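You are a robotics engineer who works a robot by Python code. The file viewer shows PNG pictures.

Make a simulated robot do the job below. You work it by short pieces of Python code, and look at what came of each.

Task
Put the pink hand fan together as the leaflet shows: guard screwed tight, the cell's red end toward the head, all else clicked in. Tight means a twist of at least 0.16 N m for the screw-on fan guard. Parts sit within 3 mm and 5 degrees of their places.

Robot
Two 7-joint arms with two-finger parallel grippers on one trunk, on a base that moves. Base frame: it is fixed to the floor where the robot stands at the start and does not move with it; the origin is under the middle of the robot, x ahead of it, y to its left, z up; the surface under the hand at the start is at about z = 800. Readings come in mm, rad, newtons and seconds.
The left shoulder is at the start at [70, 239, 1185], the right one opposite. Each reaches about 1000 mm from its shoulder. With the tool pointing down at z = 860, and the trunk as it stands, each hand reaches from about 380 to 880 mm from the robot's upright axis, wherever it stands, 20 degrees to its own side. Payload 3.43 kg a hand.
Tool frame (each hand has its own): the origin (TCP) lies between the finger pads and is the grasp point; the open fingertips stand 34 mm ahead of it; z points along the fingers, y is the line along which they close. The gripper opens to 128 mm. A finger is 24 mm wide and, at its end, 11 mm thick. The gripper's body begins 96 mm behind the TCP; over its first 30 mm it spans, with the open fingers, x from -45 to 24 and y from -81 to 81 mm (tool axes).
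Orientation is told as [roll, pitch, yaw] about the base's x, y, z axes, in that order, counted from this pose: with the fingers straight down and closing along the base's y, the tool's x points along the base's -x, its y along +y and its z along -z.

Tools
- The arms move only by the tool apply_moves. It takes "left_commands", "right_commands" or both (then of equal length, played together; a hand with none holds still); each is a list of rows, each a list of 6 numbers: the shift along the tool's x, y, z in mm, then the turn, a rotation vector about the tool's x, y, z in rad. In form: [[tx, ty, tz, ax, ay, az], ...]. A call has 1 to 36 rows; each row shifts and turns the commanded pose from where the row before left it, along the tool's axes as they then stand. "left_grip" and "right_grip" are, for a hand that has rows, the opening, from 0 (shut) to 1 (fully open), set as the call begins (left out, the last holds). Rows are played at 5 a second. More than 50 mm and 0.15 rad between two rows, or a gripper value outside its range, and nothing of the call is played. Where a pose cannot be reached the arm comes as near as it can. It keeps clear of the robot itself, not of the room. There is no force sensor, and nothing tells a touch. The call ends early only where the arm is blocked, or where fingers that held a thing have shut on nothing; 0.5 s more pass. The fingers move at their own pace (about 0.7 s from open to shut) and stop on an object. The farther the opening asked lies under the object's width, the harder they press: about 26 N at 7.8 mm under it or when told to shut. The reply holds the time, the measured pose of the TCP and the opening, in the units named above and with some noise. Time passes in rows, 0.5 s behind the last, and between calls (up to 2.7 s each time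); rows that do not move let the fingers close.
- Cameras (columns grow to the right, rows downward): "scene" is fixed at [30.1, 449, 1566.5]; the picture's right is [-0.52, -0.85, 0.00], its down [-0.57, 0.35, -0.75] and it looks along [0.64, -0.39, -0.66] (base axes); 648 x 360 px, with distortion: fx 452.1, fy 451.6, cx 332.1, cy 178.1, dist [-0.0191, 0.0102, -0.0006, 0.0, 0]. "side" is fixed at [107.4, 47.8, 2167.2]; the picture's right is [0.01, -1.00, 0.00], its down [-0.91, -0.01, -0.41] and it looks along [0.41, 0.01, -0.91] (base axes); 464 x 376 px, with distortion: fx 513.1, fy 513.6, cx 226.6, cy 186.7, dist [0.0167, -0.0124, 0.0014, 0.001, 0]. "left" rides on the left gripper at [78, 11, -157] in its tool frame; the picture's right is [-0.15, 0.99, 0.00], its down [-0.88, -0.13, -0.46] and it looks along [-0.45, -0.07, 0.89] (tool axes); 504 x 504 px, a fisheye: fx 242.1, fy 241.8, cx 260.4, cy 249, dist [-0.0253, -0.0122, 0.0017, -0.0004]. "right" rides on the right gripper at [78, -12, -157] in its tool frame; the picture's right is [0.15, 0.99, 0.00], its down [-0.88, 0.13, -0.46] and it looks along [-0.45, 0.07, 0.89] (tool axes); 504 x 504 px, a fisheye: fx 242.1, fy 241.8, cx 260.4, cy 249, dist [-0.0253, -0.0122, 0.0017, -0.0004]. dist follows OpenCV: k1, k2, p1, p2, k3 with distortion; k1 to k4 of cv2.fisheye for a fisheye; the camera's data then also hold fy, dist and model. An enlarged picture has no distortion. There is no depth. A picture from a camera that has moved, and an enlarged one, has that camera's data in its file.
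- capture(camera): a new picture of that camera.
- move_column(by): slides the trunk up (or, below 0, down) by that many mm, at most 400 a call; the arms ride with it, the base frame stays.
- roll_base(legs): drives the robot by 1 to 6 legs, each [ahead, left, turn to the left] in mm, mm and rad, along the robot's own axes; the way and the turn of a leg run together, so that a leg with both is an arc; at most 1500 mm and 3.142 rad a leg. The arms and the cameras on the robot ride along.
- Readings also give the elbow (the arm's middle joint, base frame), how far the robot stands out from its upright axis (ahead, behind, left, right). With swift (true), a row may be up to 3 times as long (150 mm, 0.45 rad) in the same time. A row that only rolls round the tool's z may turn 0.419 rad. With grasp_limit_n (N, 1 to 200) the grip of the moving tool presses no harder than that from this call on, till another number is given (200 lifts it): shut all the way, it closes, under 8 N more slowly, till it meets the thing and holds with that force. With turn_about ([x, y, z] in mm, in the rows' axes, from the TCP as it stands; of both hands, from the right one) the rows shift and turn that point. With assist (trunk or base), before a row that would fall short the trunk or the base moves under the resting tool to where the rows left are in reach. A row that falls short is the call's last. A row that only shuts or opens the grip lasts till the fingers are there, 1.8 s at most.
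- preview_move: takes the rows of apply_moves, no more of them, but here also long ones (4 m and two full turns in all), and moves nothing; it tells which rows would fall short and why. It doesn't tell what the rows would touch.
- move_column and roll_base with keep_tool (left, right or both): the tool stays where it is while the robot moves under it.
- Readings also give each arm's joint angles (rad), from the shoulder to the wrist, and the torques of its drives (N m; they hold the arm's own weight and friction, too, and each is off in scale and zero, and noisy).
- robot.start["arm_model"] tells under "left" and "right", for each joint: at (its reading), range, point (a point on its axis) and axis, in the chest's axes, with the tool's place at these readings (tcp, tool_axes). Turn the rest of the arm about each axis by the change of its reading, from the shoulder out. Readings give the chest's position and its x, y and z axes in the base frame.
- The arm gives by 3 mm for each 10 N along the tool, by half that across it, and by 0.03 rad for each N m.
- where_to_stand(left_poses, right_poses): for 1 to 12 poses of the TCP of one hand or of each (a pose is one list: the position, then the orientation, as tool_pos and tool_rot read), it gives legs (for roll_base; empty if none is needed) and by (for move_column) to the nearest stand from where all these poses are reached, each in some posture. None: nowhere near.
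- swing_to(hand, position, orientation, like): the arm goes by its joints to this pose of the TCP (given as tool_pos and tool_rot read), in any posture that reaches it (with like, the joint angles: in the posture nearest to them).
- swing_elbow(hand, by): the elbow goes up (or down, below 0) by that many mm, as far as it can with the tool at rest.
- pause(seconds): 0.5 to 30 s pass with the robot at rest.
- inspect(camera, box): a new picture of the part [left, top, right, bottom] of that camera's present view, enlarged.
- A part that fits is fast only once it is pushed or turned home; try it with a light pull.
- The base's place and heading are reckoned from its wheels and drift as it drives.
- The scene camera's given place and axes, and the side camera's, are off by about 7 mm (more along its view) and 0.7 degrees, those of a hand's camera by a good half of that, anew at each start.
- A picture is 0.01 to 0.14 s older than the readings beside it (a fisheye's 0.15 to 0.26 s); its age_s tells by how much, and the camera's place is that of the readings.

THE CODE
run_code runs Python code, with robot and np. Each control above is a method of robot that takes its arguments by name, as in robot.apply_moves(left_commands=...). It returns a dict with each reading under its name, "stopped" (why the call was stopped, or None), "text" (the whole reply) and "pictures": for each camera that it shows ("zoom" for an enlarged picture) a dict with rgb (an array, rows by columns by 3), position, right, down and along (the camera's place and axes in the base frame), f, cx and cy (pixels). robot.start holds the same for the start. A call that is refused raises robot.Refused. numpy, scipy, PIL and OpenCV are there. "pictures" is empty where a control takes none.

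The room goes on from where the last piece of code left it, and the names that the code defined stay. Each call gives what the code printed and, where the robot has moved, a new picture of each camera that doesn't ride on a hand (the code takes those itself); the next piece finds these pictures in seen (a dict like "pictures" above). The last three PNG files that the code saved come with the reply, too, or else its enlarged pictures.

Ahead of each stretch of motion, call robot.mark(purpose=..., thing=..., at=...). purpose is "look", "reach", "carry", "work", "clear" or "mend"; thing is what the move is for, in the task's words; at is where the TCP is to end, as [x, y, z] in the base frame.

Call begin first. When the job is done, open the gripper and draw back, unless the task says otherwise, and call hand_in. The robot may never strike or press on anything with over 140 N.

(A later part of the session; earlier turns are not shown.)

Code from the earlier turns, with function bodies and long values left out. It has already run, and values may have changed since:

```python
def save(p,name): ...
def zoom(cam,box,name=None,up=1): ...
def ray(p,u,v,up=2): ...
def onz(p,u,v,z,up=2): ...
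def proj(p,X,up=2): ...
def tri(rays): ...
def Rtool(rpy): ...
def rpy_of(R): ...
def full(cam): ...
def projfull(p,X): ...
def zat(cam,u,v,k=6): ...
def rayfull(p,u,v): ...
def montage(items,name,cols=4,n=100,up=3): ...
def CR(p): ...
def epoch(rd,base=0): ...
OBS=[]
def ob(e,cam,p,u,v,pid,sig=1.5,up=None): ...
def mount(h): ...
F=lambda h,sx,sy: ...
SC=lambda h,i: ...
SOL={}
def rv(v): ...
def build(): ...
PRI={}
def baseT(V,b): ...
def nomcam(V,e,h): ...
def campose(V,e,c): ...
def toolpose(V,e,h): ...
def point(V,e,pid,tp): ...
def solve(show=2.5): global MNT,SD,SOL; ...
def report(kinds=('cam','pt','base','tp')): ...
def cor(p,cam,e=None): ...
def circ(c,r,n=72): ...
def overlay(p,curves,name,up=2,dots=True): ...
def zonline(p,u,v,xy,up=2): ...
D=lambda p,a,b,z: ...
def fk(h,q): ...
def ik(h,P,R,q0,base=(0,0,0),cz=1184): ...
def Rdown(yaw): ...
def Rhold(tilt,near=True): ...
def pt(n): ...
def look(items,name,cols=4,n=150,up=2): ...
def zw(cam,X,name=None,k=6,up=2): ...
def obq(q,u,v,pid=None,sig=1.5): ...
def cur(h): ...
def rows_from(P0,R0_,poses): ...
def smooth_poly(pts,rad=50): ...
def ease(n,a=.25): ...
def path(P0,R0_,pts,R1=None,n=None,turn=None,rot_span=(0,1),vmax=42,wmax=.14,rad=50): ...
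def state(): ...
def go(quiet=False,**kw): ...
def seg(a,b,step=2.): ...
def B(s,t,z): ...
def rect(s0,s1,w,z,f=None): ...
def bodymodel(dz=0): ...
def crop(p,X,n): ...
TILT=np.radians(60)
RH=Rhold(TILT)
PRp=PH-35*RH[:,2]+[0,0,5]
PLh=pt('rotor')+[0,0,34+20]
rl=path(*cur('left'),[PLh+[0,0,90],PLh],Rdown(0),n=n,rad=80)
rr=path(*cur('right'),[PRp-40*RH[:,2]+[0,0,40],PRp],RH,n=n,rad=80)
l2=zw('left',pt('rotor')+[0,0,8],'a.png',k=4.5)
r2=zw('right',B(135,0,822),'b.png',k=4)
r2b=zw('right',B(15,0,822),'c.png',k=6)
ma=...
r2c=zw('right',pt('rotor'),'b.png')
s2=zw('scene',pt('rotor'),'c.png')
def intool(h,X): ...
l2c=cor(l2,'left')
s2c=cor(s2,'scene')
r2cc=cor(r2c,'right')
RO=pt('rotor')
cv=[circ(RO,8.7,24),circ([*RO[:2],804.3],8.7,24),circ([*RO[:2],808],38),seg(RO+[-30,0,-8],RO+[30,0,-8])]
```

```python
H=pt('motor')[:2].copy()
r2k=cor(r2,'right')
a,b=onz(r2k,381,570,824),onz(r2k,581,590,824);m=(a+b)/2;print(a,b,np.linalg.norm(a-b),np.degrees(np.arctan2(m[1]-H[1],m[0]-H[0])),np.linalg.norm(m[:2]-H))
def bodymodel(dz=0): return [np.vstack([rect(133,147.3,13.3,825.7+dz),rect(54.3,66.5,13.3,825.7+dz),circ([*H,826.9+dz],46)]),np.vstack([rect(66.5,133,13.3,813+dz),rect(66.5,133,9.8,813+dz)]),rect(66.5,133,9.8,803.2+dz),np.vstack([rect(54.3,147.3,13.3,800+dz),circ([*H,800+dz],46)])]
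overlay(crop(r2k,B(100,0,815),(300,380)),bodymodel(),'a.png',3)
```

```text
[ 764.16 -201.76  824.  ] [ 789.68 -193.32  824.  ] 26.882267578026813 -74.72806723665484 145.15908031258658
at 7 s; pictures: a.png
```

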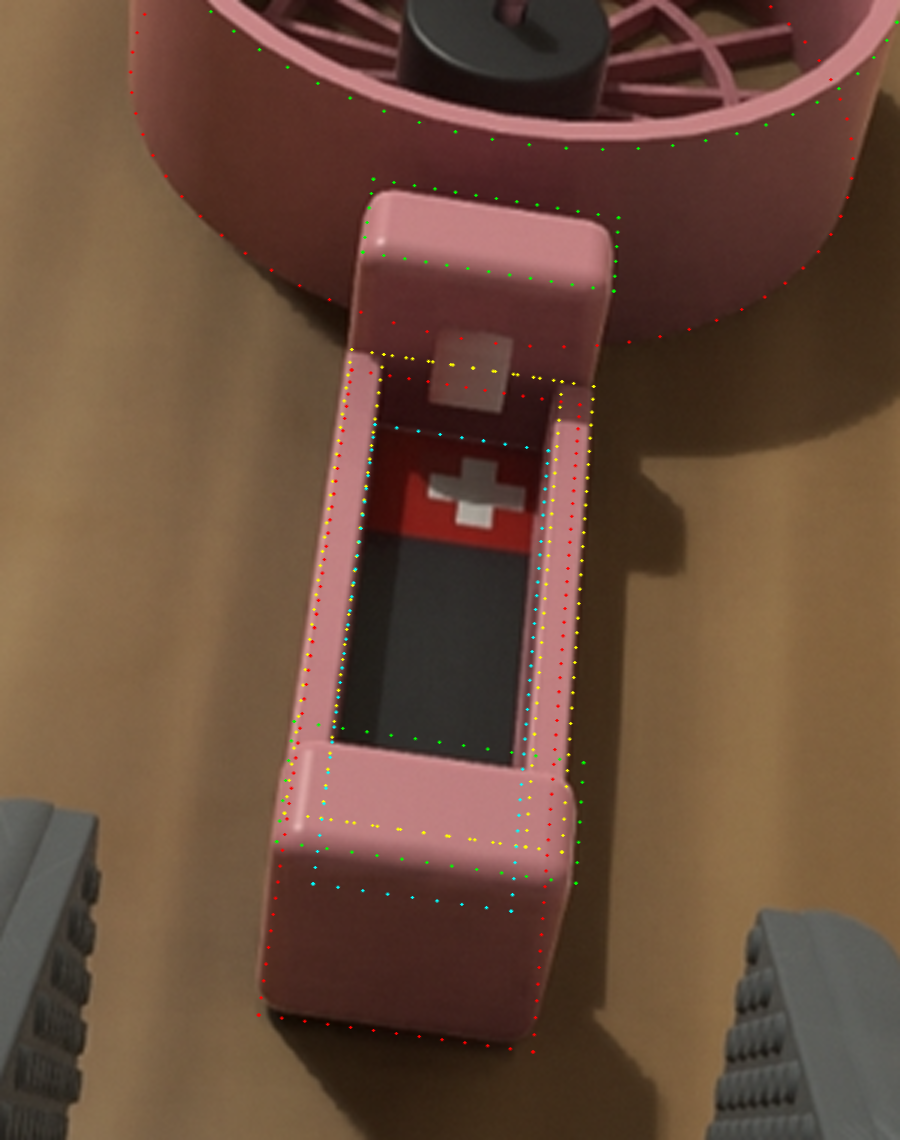

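```python
ang=np.radians(-74.75);U=np.array([np.cos(ang),np.sin(ang),0])
RH=Rhold(TILT);PH=B(141,0,815.3)-34*RH[:,2]
PLg=RO+[0,0,34.2-8]
rl=path(*cur('left'),[PLg],Rdown(0),n=5);rr=path(*cur('right'),[PH],RH,n=5)
robot.mark(purpose='reach',thing='fan rotor (right hand: fan handle)',at=PLg.round().tolist())
rd=go(left_commands=rl,right_commands=rr)
print('want',PLg,PH,rpy_of(RH))
l3=zw('left',RO,'a.png',k=6)
r3=zw('right',B(120,0,815),'b.png',k=4.5)
r3c=zw('right',RO);overlay(crop(cor(r3c,'right'),RO,160),[],'c.png',6)
```

```text
["left joints allow a turn about the tool's z of: [0.349, -5.585]", "right joints allow a turn about the tool's z of: [5.236, -1.396]"]
left P [601.33 381.32 847.9 ] rpy [0.002, 0.0025, -0.0005] grip 35.6 
   q [1.045, 1.36, -1.23, 1.943, -1.737, 1.447, -2.567] tau [13.52, 10.45, 8.51, 1.54, 0.13, 0.02, 0.35]
right P [ 783.77 -222.44  832.25] rpy [-0.0081, 1.0493, -1.3076] grip 49.7 
   q [1.101, 0.559, -1.3, 1.101, -0.855, 1.272, -1.595] tau [31.32, 0.48, 11.56, 4.51, 1.1, -0.54, -0.07]
t 8.0 stopped None chest [124.8, -118.5, 1183.8]
want [600.78 382.23 847.12] [ 783.52 -221.95  832.3 ] [ 0.    1.05 -1.3 ]
at 8 s; pictures: scene, side, a.png, b.png, c.png
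```

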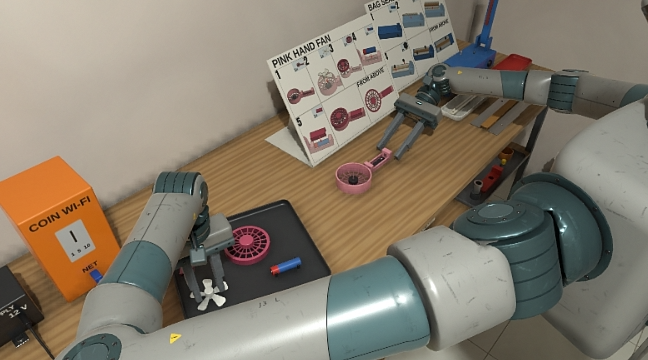

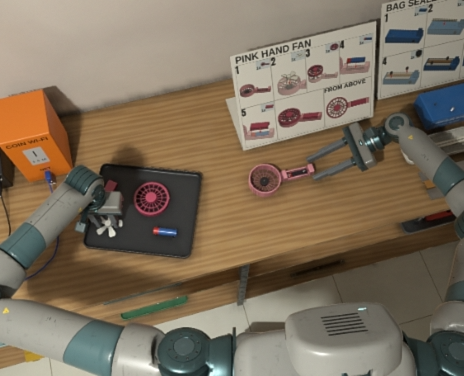

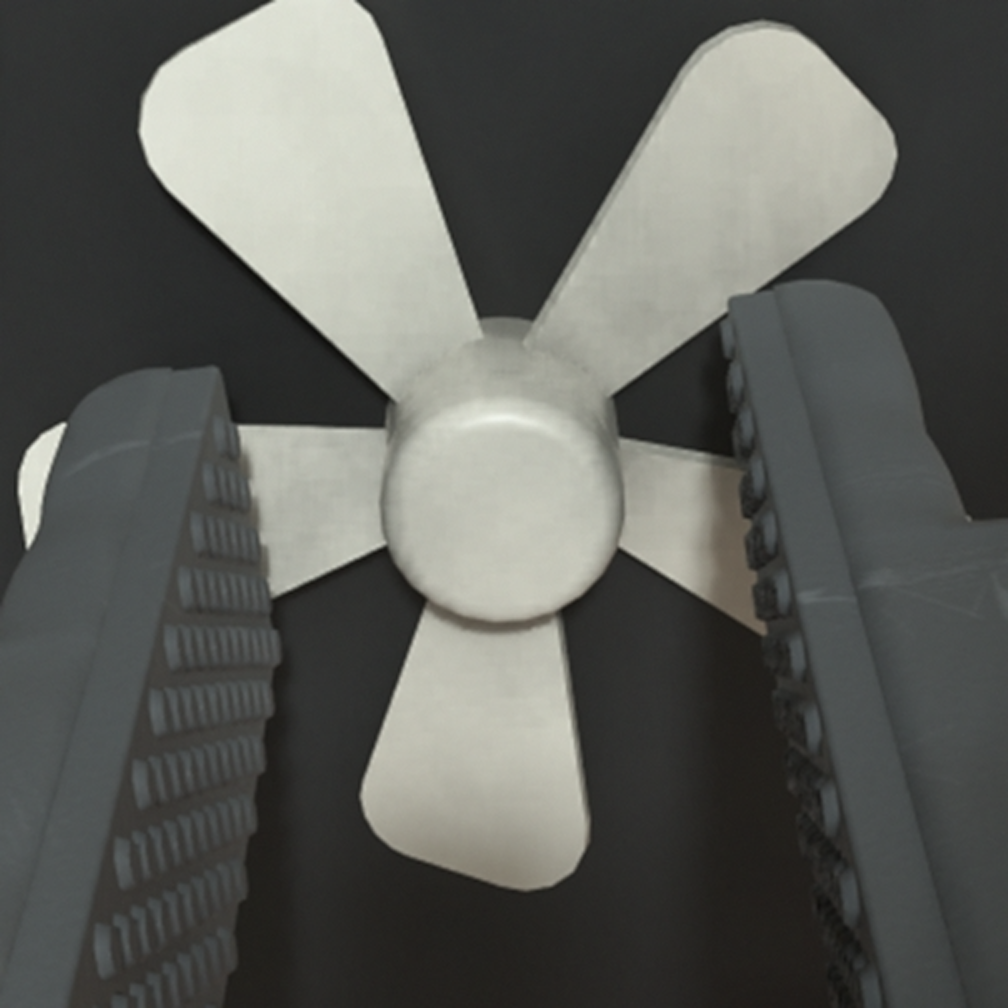

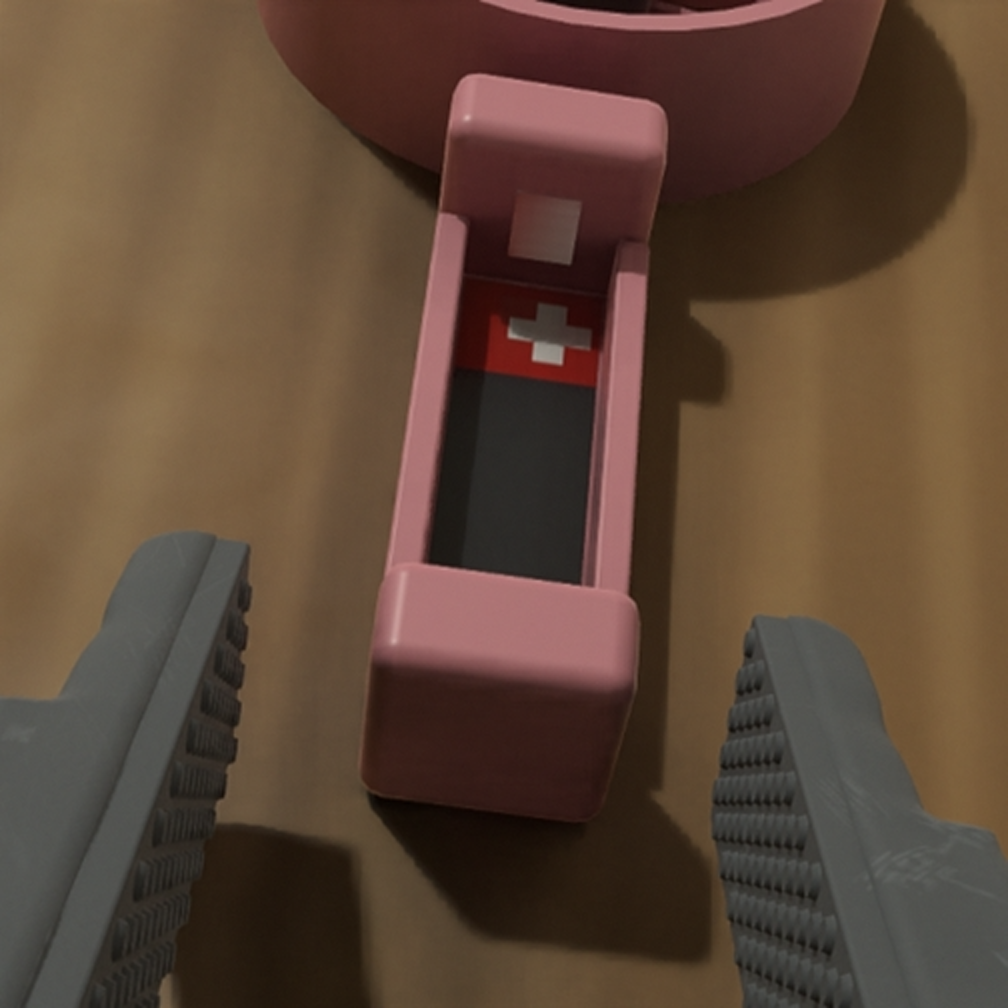

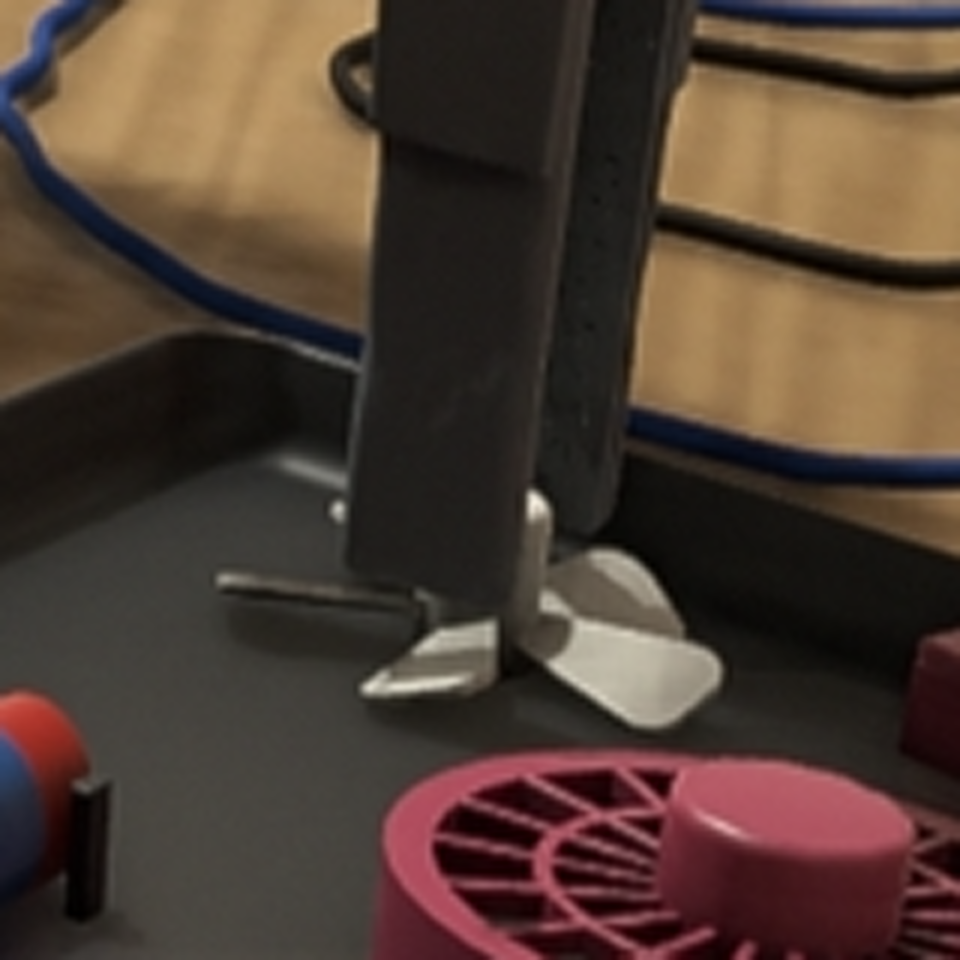

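```python
Z=[0.]*6
obq(l3,503,510,'rotor',3);obq(r3,550,335,'plus')
rd=go(left_commands=[Z],right_commands=[Z],left_grip=0,right_grip=0,grasp_limit_n=25)
l4=zw('left',RO,'a.png',k=6)
r4=zw('right',B(120,0,815),'b.png',k=4.5)
r4b=zw('right',B(15,0,822),'c.png',k=6)
```

```text
["left joints allow a turn about the tool's z of: [0.349, -5.585]", "right joints allow a turn about the tool's z of: [5.236, -1.396]"]
left P [601.47 381.32 847.73] rpy [0.0014, 0.0035, -0.0004] grip 16.7 
   q [1.045, 1.36, -1.23, 1.939, -1.737, 1.449, -2.569] tau [14.51, 9.8, 8.82, 1.27, 0.28, 0.12, 0.33]
right P [ 784.48 -222.82  832.25] rpy [-0.0061, 1.0472, -1.3059] grip 25.9 
   q [1.103, 0.555, -1.3, 1.096, -0.857, 1.276, -1.599] tau [31.9, 0.8, 12.2, 5.5, 1.26, -0.49, -0.01]
t 8.6 stopped None chest [124.6, -118.6, 1183.8]
at 9 s; pictures: scene, side, a.png, b.png, c.png
```

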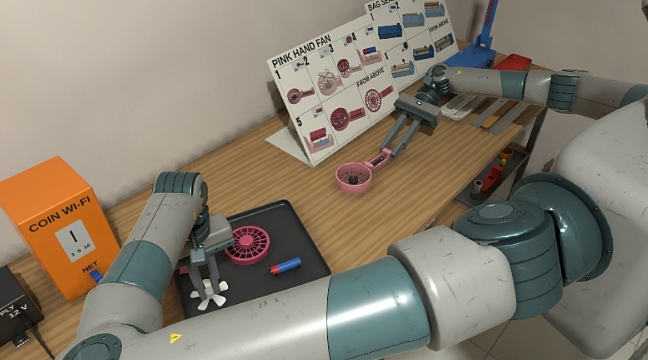

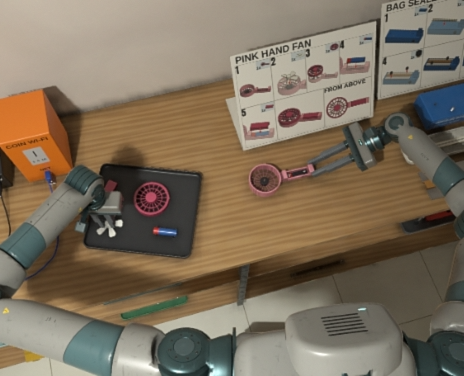

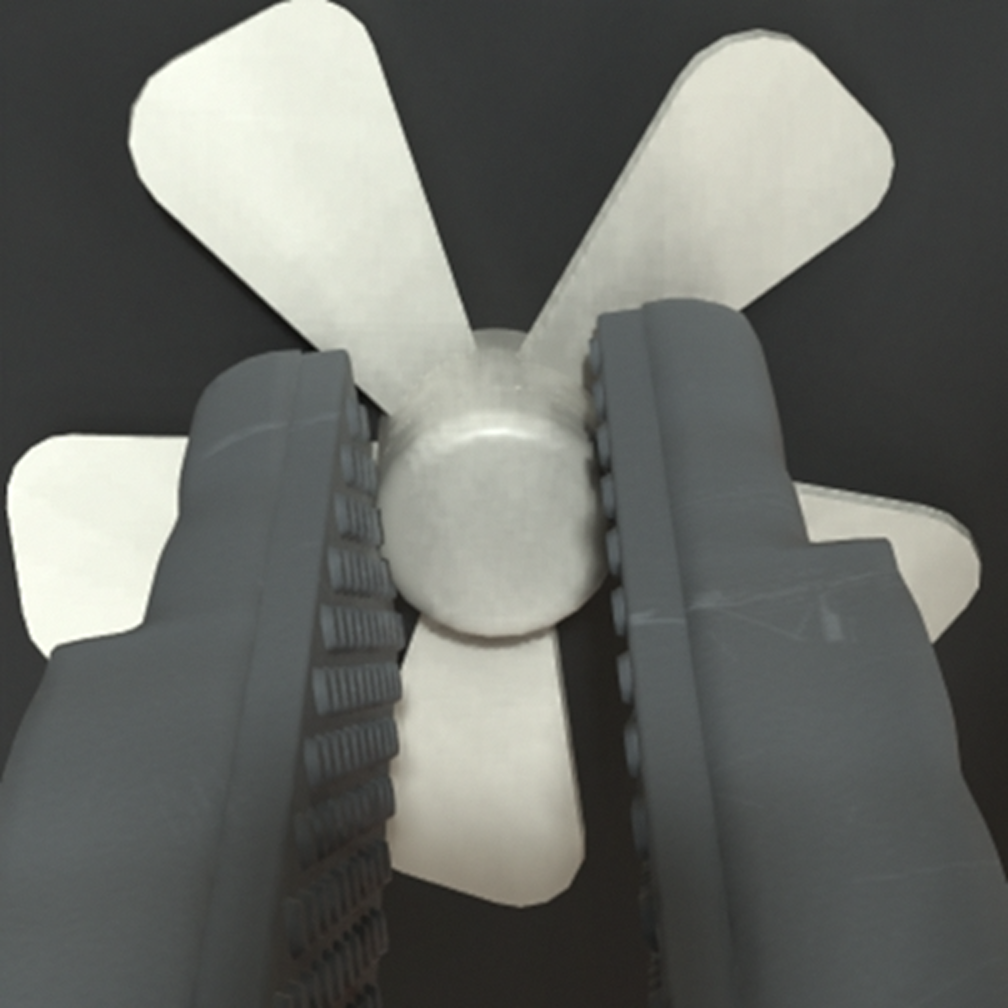

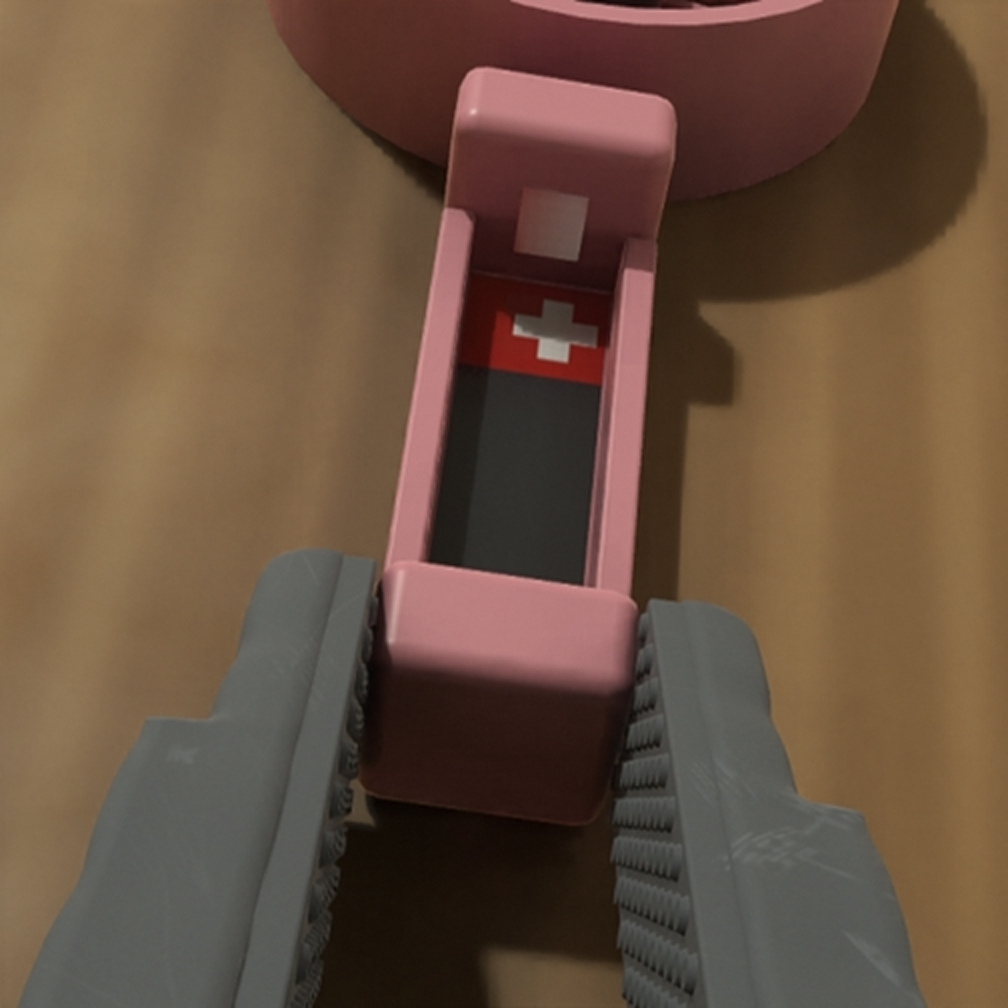

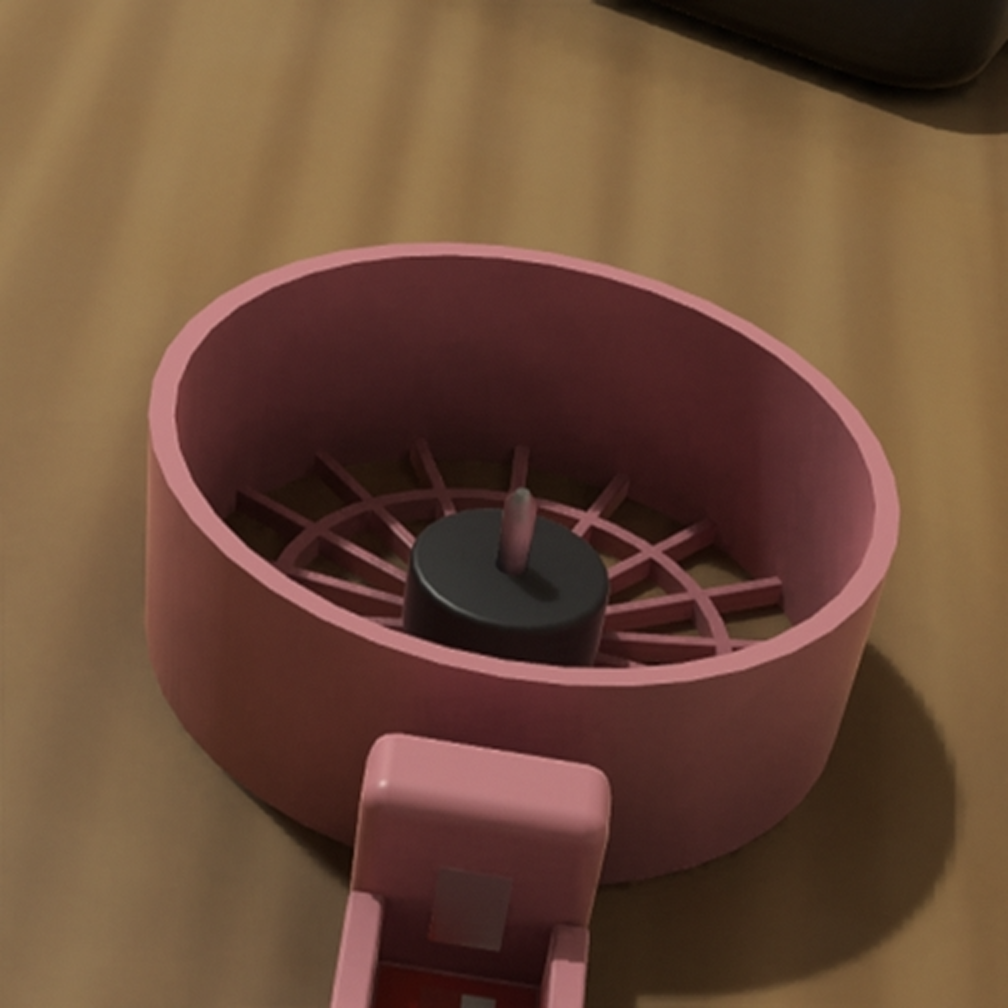

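```python
ma=look([('scene','motor'),('side','motor'),('right','motor'),('left','motor'),('scene','minus'),('side','minus'),('side','plus'),('right','knob')],'a.png',n=100,up=3)
```

```text
scene motor [153.9 150.7]
side motor [451.4 152.7]
right motor [751.9 151.6]
left motor [1051.4  151.5]
scene minus [152.7 451.4]
side minus [453.2 450.8]
side plus [751.3 452.4]
right knob [1053.4  454.1]
at 9 s; pictures: a.png
```

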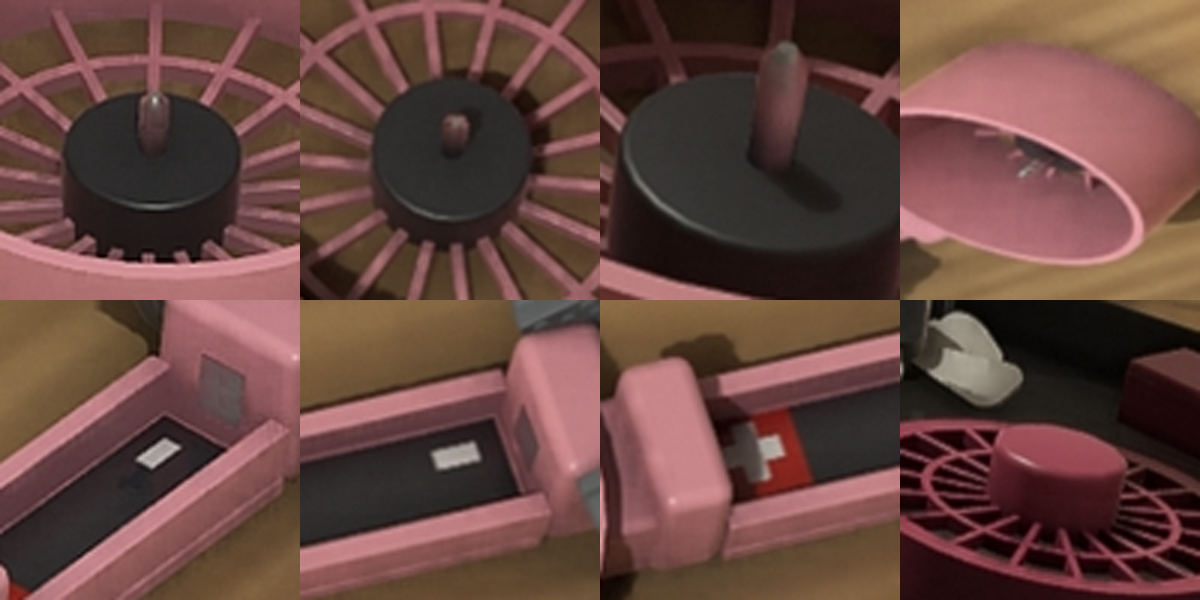

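```python
obq(ma[0],152,150,'motor2',2);obq(ma[1],452,146,'motor2',2);obq(ma[2],772,157,'motor2',3)
obq(ma[4],158.5,454,'minus2',2);obq(ma[5],457,456,'minus2',2);obq(ma[7],1062,449,'knob',3);obq(r4,555,331,'plus2');obq(ma[6],753,451,'plus2',3)
solve();print(pt('motor2'),pt('motor'),pt('minus2'),pt('minus'),pt('plus2'),pt('plus'))
H=pt('motor2')[:2].copy()
P,R=cur('left')
PT=np.array([*H,892.])
rl=path(P,R,[P+[0,0,75],PT+[0,0,35],PT],Rdown(0.27),n=19,rad=45)
print(np.linalg.norm(np.array(rl)[:,:3],axis=1))
robot.mark(purpose='carry',thing='fan rotor',at=PT.round().tolist())
rd=go(left_commands=rl)
print('want',PT)
l5=zw('left',[*H,835],'a.png',k=6)
r5=zw('right',[*H,835],'b.png',k=6)
s5=zw('scene',[*H,835],'c.png',k=6)
```

```text
rms 0.39329740287441106
[739.73 -57.61 811.19] [738.64 -57.4  811.7 ] [ 774.89 -176.38  803.78] [ 775.76 -175.84  803.93] [ 761.57 -130.78  803.61] [ 761.21 -130.3   804.29]
[ 7.38 14.95 22.5  28.91 35.51 35.95 35.95 35.95 35.95 35.95 35.95 35.95 35.95 35.95 35.95 30.03 21.64 14.83  7.38]
["left joints allow a turn about the tool's z of: [1.222, -4.712]"]
left P [738.87 -58.11 892.73] rpy [-0.0028, -0.0039, 0.2645] grip 16.7 
   q [1.323, 0.372, -1.351, 1.644, -1.803, 1.709, -1.644] tau [27.46, -0.1, 8.87, 2.58, 0.21, 0.01, 0.29]
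right P [ 784.83 -223.92  832.54] rpy [-0.0046, 1.0466, -1.3034] grip 25.9 
   q [1.101, 0.557, -1.3, 1.101, -0.859, 1.271, -1.595] tau [30.91, 0.82, 11.39, 5.06, 1.25, -0.38, -0.08]
t 13.5 stopped None chest [125.9, -120.4, 1185.9]
want [739.73 -57.61 892.  ]
at 14 s; pictures: scene, side, a.png, b.png, c.png
```

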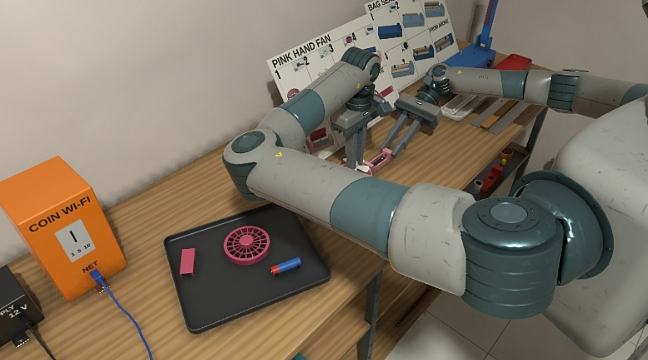

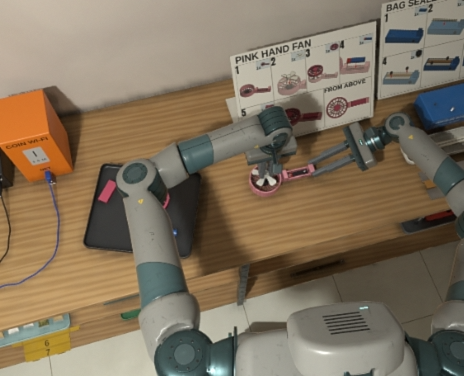

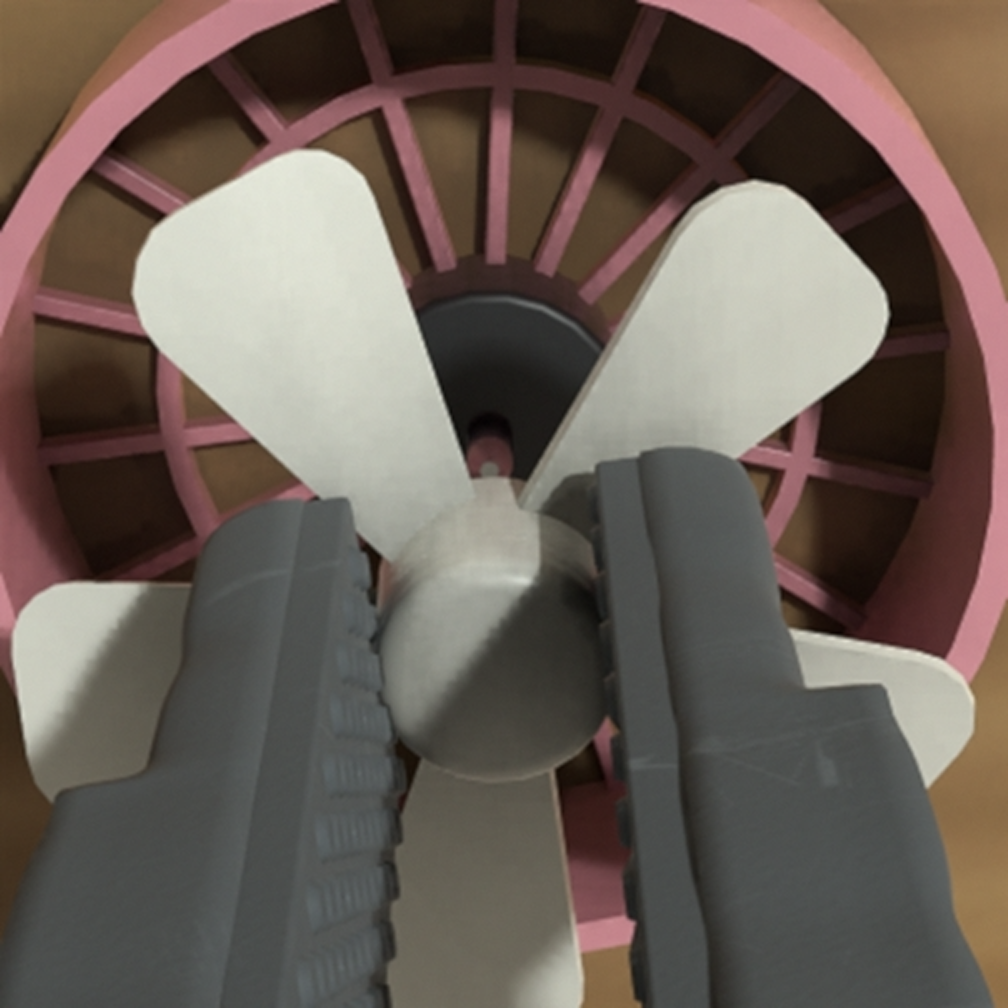

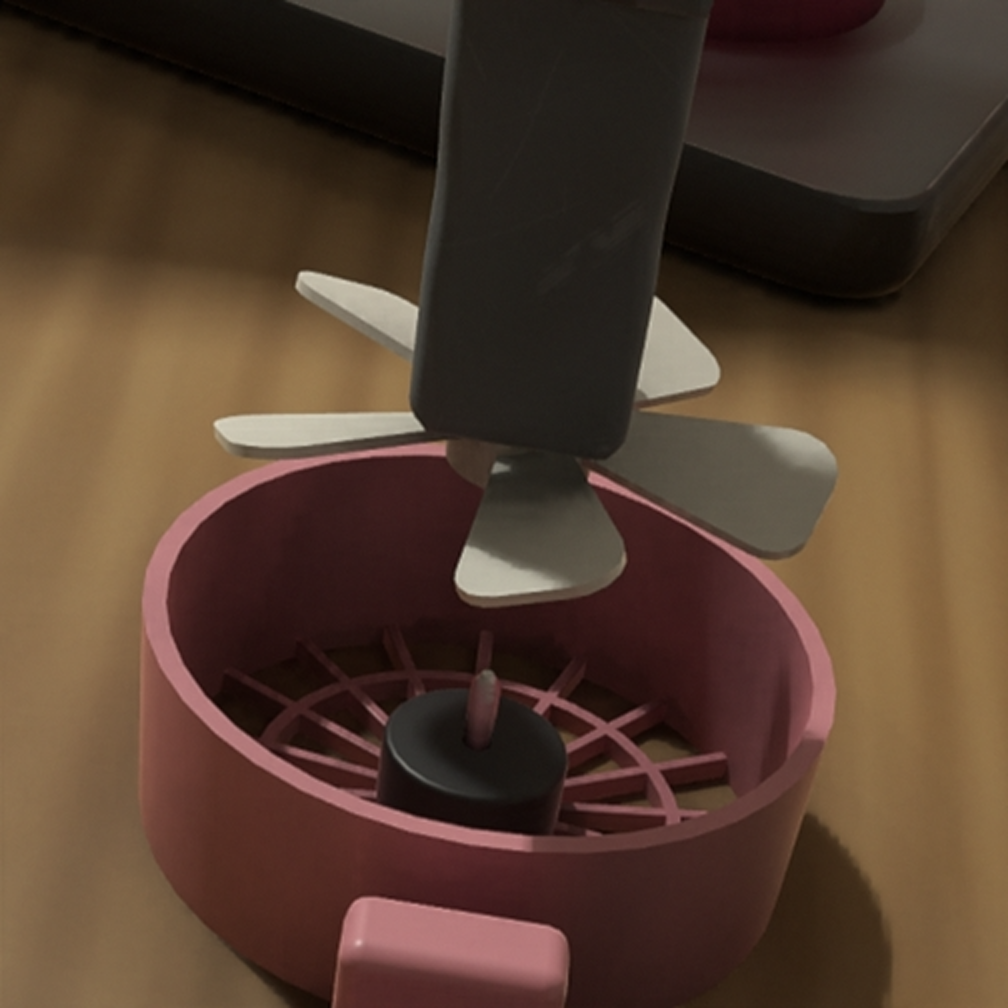

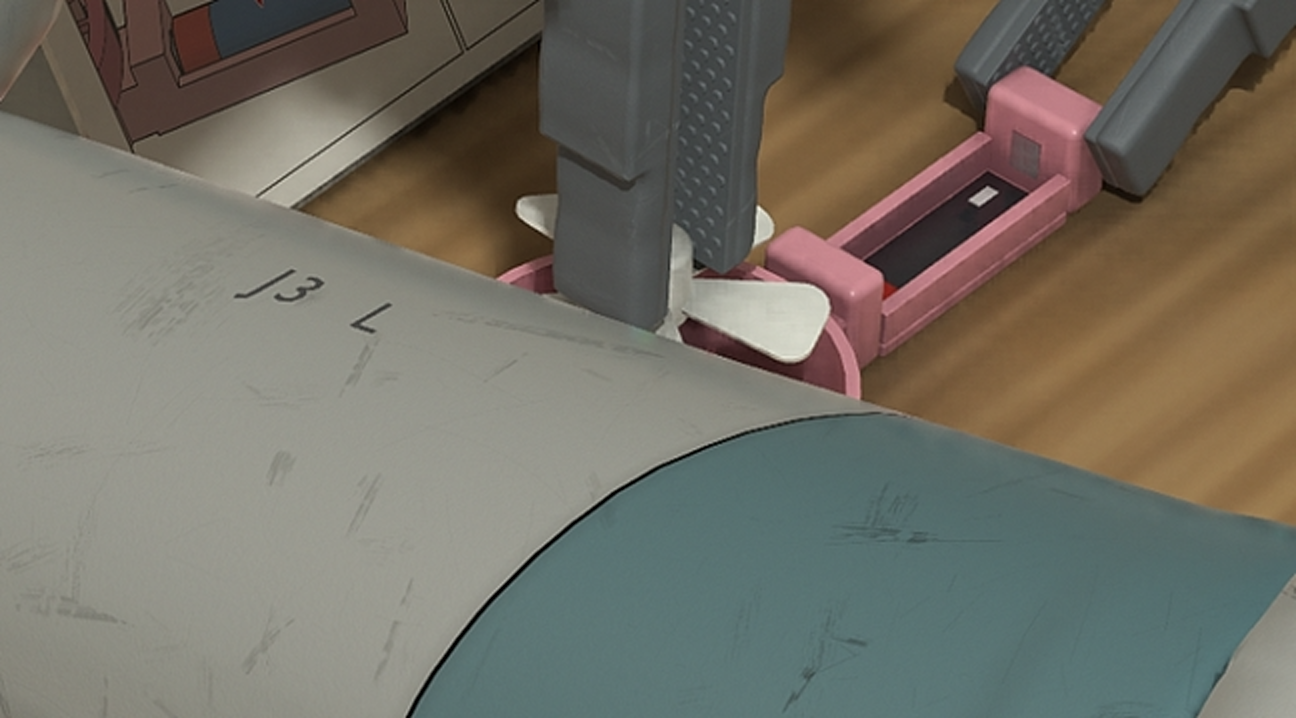

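```python
HT=('T','left','hubtop')
obq(l4,496.5,524,HT,3);obq(l5,494,670,HT,3)
obq(l5,491,429,'motor3',4);obq(r5,475,738,'motor3',2);obq(l5,489.5,470,'tip3',2);obq(r5,487,675,'tip3',2)
obq(l5,349,498,F('left',1,-1),3);obq(l5,595,463,F('left',1,1),3)
obq(s5,724,273,F('left',1,-1),2)
PRI['motor3']=(pt('motor2').copy(),np.array([1.5,1.5,.3]))
ma=look([('side',F('left',1,-1)),('side',F('left',1,1)),('right','knob'),('left','knob'),('left','minus2'),('side','minus2'),('left','plus2'),('right','plus2'),('scene',SC('left',2)),('scene',SC('left',-2)),('left',F('right',1,-1)),('left',SC('right',-1))],'a.png',n=100,up=3)
d5=zw('side',[*H,835],'b.png',k=6)
```

```text
side ('F', 'left', 1, -1) [153.5 151.1]
side ('F', 'left', 1, 1) [452.5 151.6]
right knob [752.9 152.7]
left knob [1053.5  153. ]
left minus2 [152.8 453.4]
side minus2 [452.9 452.8]
left plus2 [752.5 452.3]
right plus2 [1052.4  451.8]
scene ('S', 'left', 2) [153.6 752. ]
scene ('S', 'left', -2) [452.  750.3]
left ('F', 'right', 1, -1) [751.6 752.2]
left ('S', 'right', -1) [1053.8  751.5]
at 14 s; pictures: a.png, b.png
```

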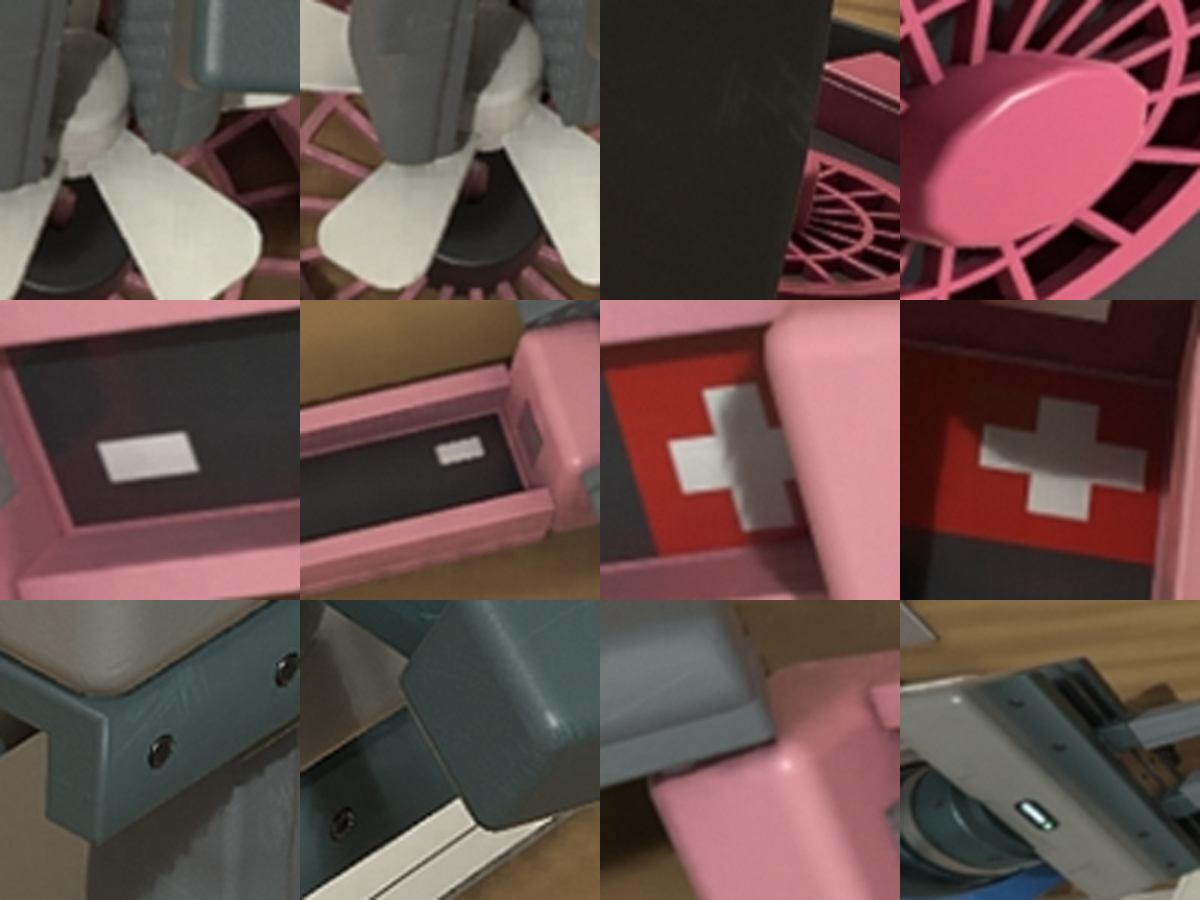

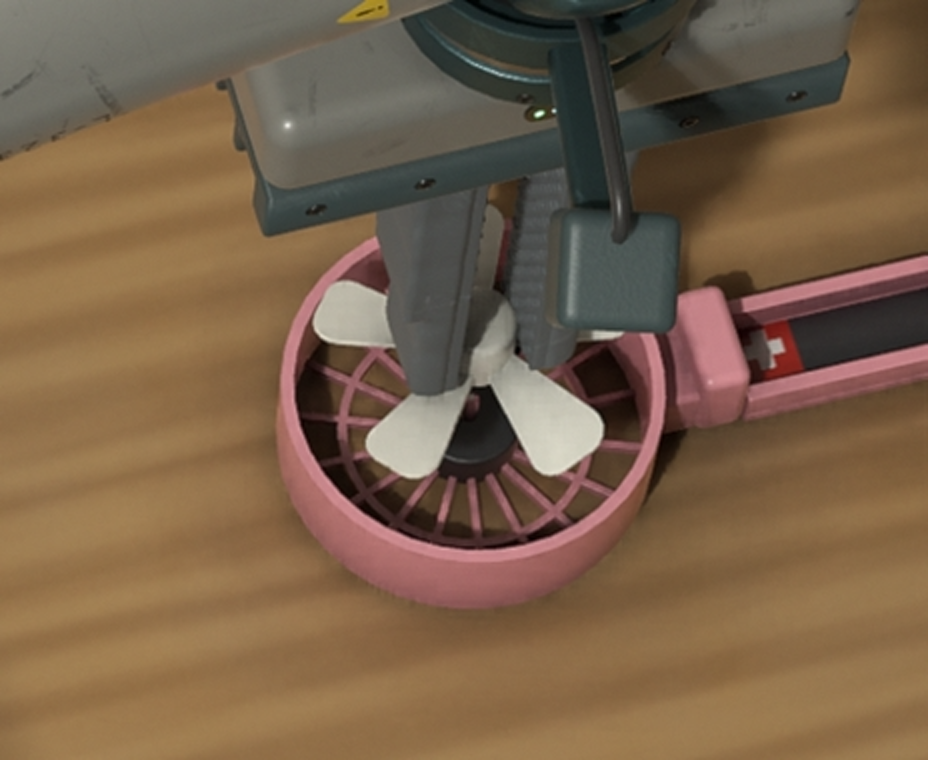

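```python
PRI['plus3']=(pt('plus2').copy(),np.array([1.5,1.5,.3]));PRI['minus3']=(pt('minus2').copy(),np.array([1.5,1.5,.3]))
obq(ma[3],1036,158,'knob',5);obq(ma[4],148.5,456.5,'minus3',2);obq(ma[5],460,450.5,'minus3',2);obq(s5,983,196,'minus3',1.5);obq(ma[6],748,457,'plus3',3);obq(ma[7],1063.5,459,'plus3',2)
obq(ma[8],160.5,751.5,sig=2);obq(ma[10],776,737,sig=4);obq(ma[11],1059,747,sig=2)
obq(d5,316,209,SC('left',2));obq(d5,797,95,SC('left',-2))
OBS=[o for o in OBS if o[4]!=HT]
solve();state()
e3=3
P3,R3=toolpose(SOL,3,'left');print('rotor top in tool before grasp',R3.T@(pt('rotor')-P3))
P,R=cur('left');l5c=cor(l5,'left');r5c=cor(r5,'right');d5c=cor(d5,'side')
def ontool(p,u,v,z,h='left'):
    P,R=cur(h);o,d=ray(p,u,v);o=R.T@(o-P);d=R.T@d;return o+d*(z-o[2])/d[2]
ht=ontool(l5c,494,670,26.5);print('hub top',ht,'motor',intool('left',pt('motor3')),'tip',intool('left',pt('tip3')),pt('motor3'),pt('tip3'))
def tc(c,r,n=40,h='left'):
    P,R=cur(h);return P+circ(c,r,n)@R.T
cv=[tc(ht,8.7),tc(ht+[0,0,17.5],8.7),tc(ht+[0,0,13],38.5,90),circ(pt('motor3'),12.7,40),circ(pt('motor3')+[0,0,16],46)]
overlay(crop(r5c,[*H,842],400),cv,'a.png',3);overlay(l5c,cv,'b.png',2)
```

```text
rms 0.4015212606655896
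left P [738.24 -58.   893.37] rpy [-0.003, -0.005, 0.2669] grip 16.7 
   q [1.323, 0.372, -1.351, 1.644, -1.803, 1.709, -1.644] tau [27.46, -0.1, 8.87, 2.58, 0.21, 0.01, 0.29]
right P [ 784.   -222.83  831.42] rpy [-0.0047, 1.0462, -1.3038] grip 25.9 
   q [1.101, 0.557, -1.3, 1.101, -0.859, 1.271, -1.595] tau [30.91, 0.82, 11.39, 5.06, 1.25, -0.38, -0.08]
t 13.5 stopped None chest [125.9, -120.4, 1185.9]
rotor top in tool before grasp [ 0.55  0.65 27.54]
hub top [ 0.11 -0.09 26.5 ] motor [-0.93 -0.27 82.07] tip [-1.27 -0.6  72.46] [739.66 -58.14 811.3 ] [740.02 -58.35 820.92]
at 14 s; pictures: a.png, b.png
```

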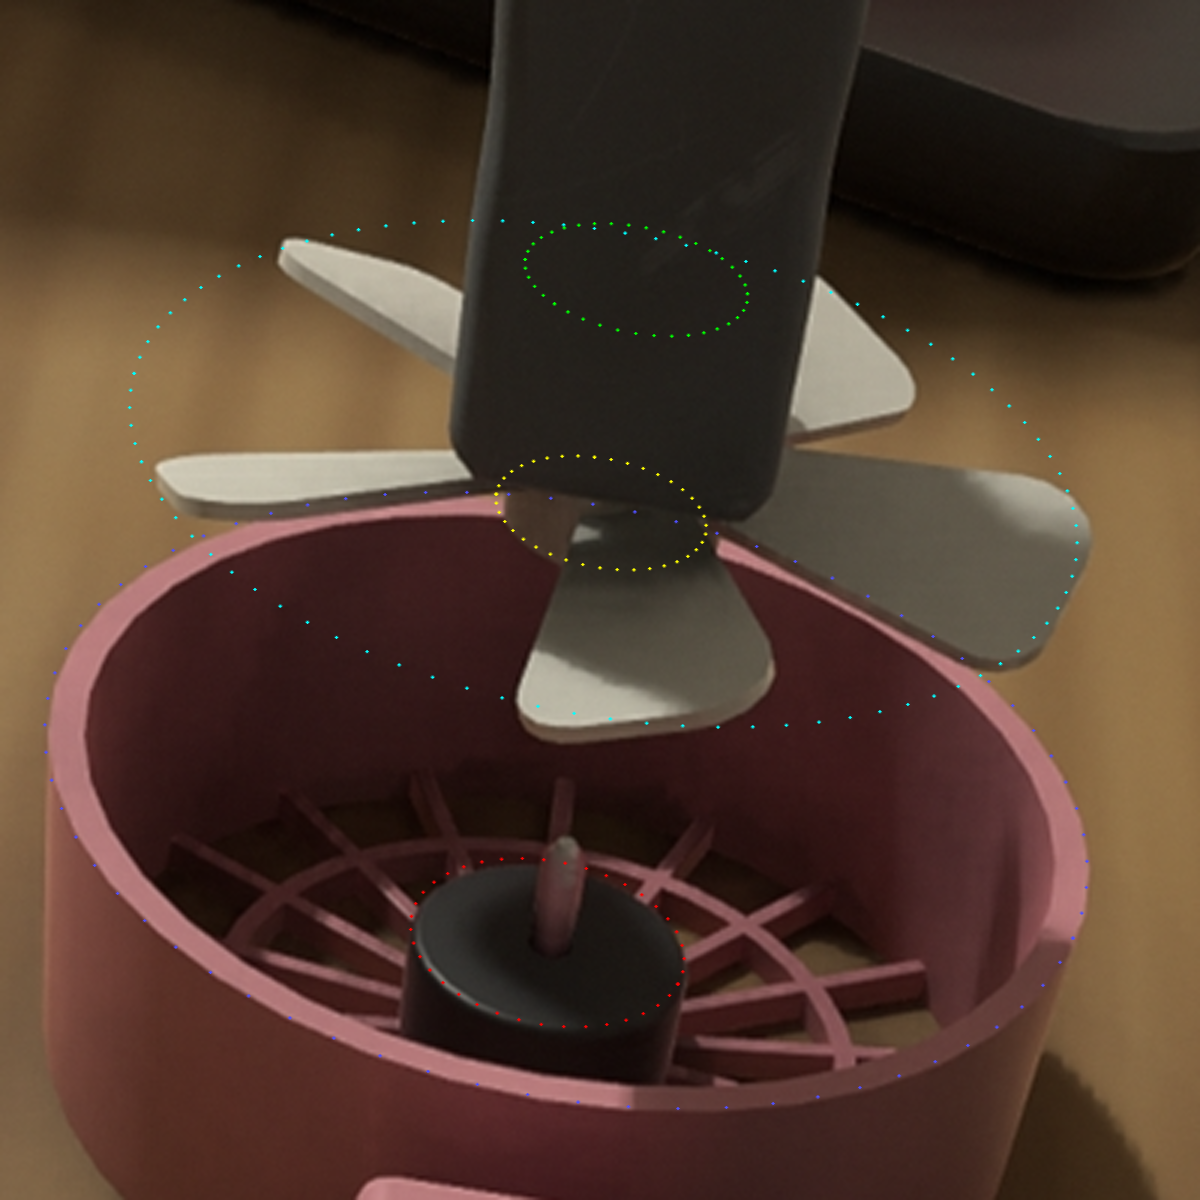

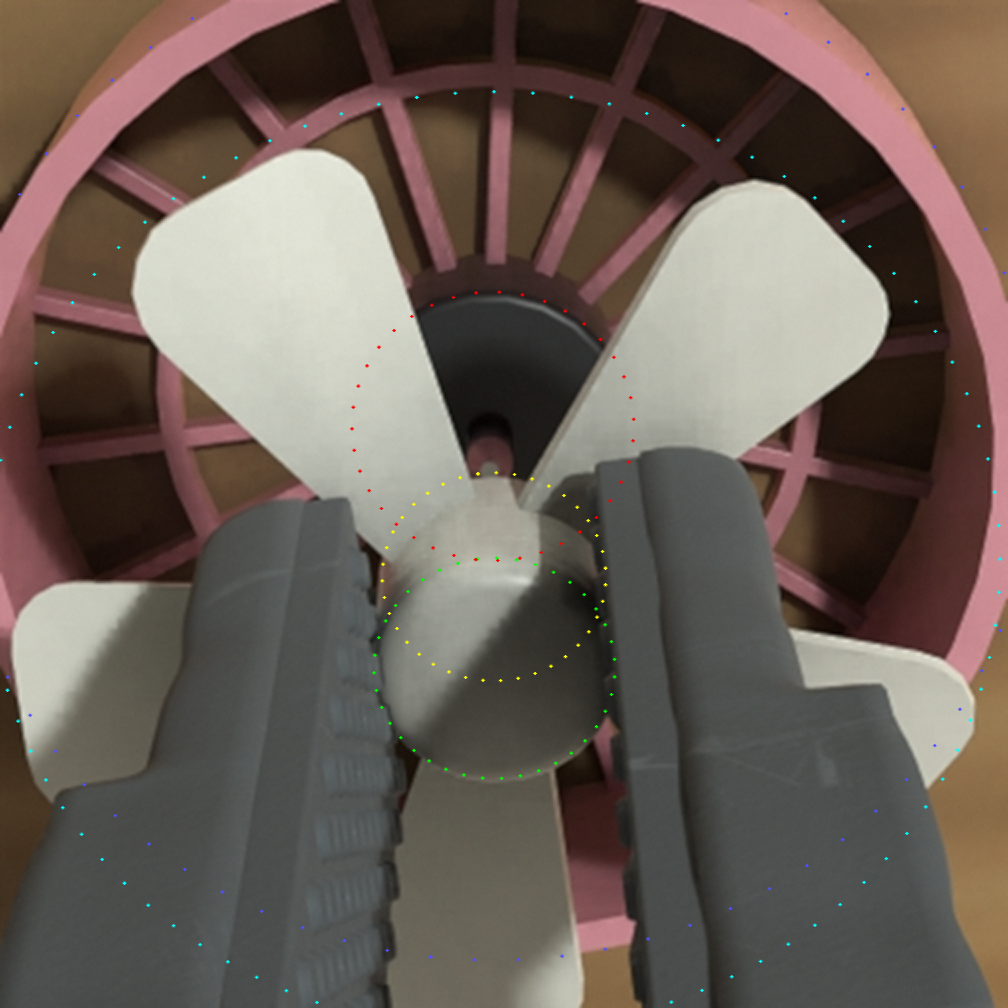

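```python
def force(rd,ref,h='left'):
    q=np.array(rd[h+'_joint angles']);p,r,pts,ax=fk(h,q);tip=p+r[:,2]*34
    J=np.cross(ax,tip-pts);dt=np.array(rd[h+'_joint torques'])-np.array(ref[h+'_joint torques'])
    w=1/np.array([.7,.7,.5,.5,.12,.12,.12])
    return -np.linalg.lstsq(J*w[:,None],dt*w,rcond=None)[0]   # force on the tool, base axes
def zr(*zs): return [[0,0,float(z),0,0,0] for z in zs]
H=pt('motor3')[:2].copy();ref=rd
robot.mark(purpose='carry',thing='fan rotor',at=[740,-58,859])
rd=go(left_commands=[[-.3,-.2,8,0,0,0],[-.2,-.1,11,0,0,0]]+zr(6,4,3,2))
print(force(rd,ref));ref2=rd
l6=zw('left',[*H,825],'a.png',k=6)
r6=zw('right',[*H,835],'b.png',k=6)
```

```text
["left joints allow a turn about the tool's z of: [1.222, -4.712]"]
left P [738.66 -57.52 859.4 ] rpy [-0.0017, -0.0059, 0.2681] grip 16.7 
   q [1.281, 0.368, -1.379, 1.625, -1.847, 1.663, -1.658] tau [26.98, -0.35, 8.45, 2.41, 0.12, 0.14, 0.32]
right P [ 784.52 -223.18  832.17] rpy [-0.0045, 1.0466, -1.303] grip 25.9 
   q [1.101, 0.557, -1.3, 1.101, -0.859, 1.271, -1.595] tau [30.94, 0.96, 11.59, 4.97, 1.08, -0.47, 0.06]
t 15.2 stopped None chest [125.8, -120.4, 1185.9]
[-0. -0.  0.]
at 15 s; pictures: scene, side, a.png, b.png
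```

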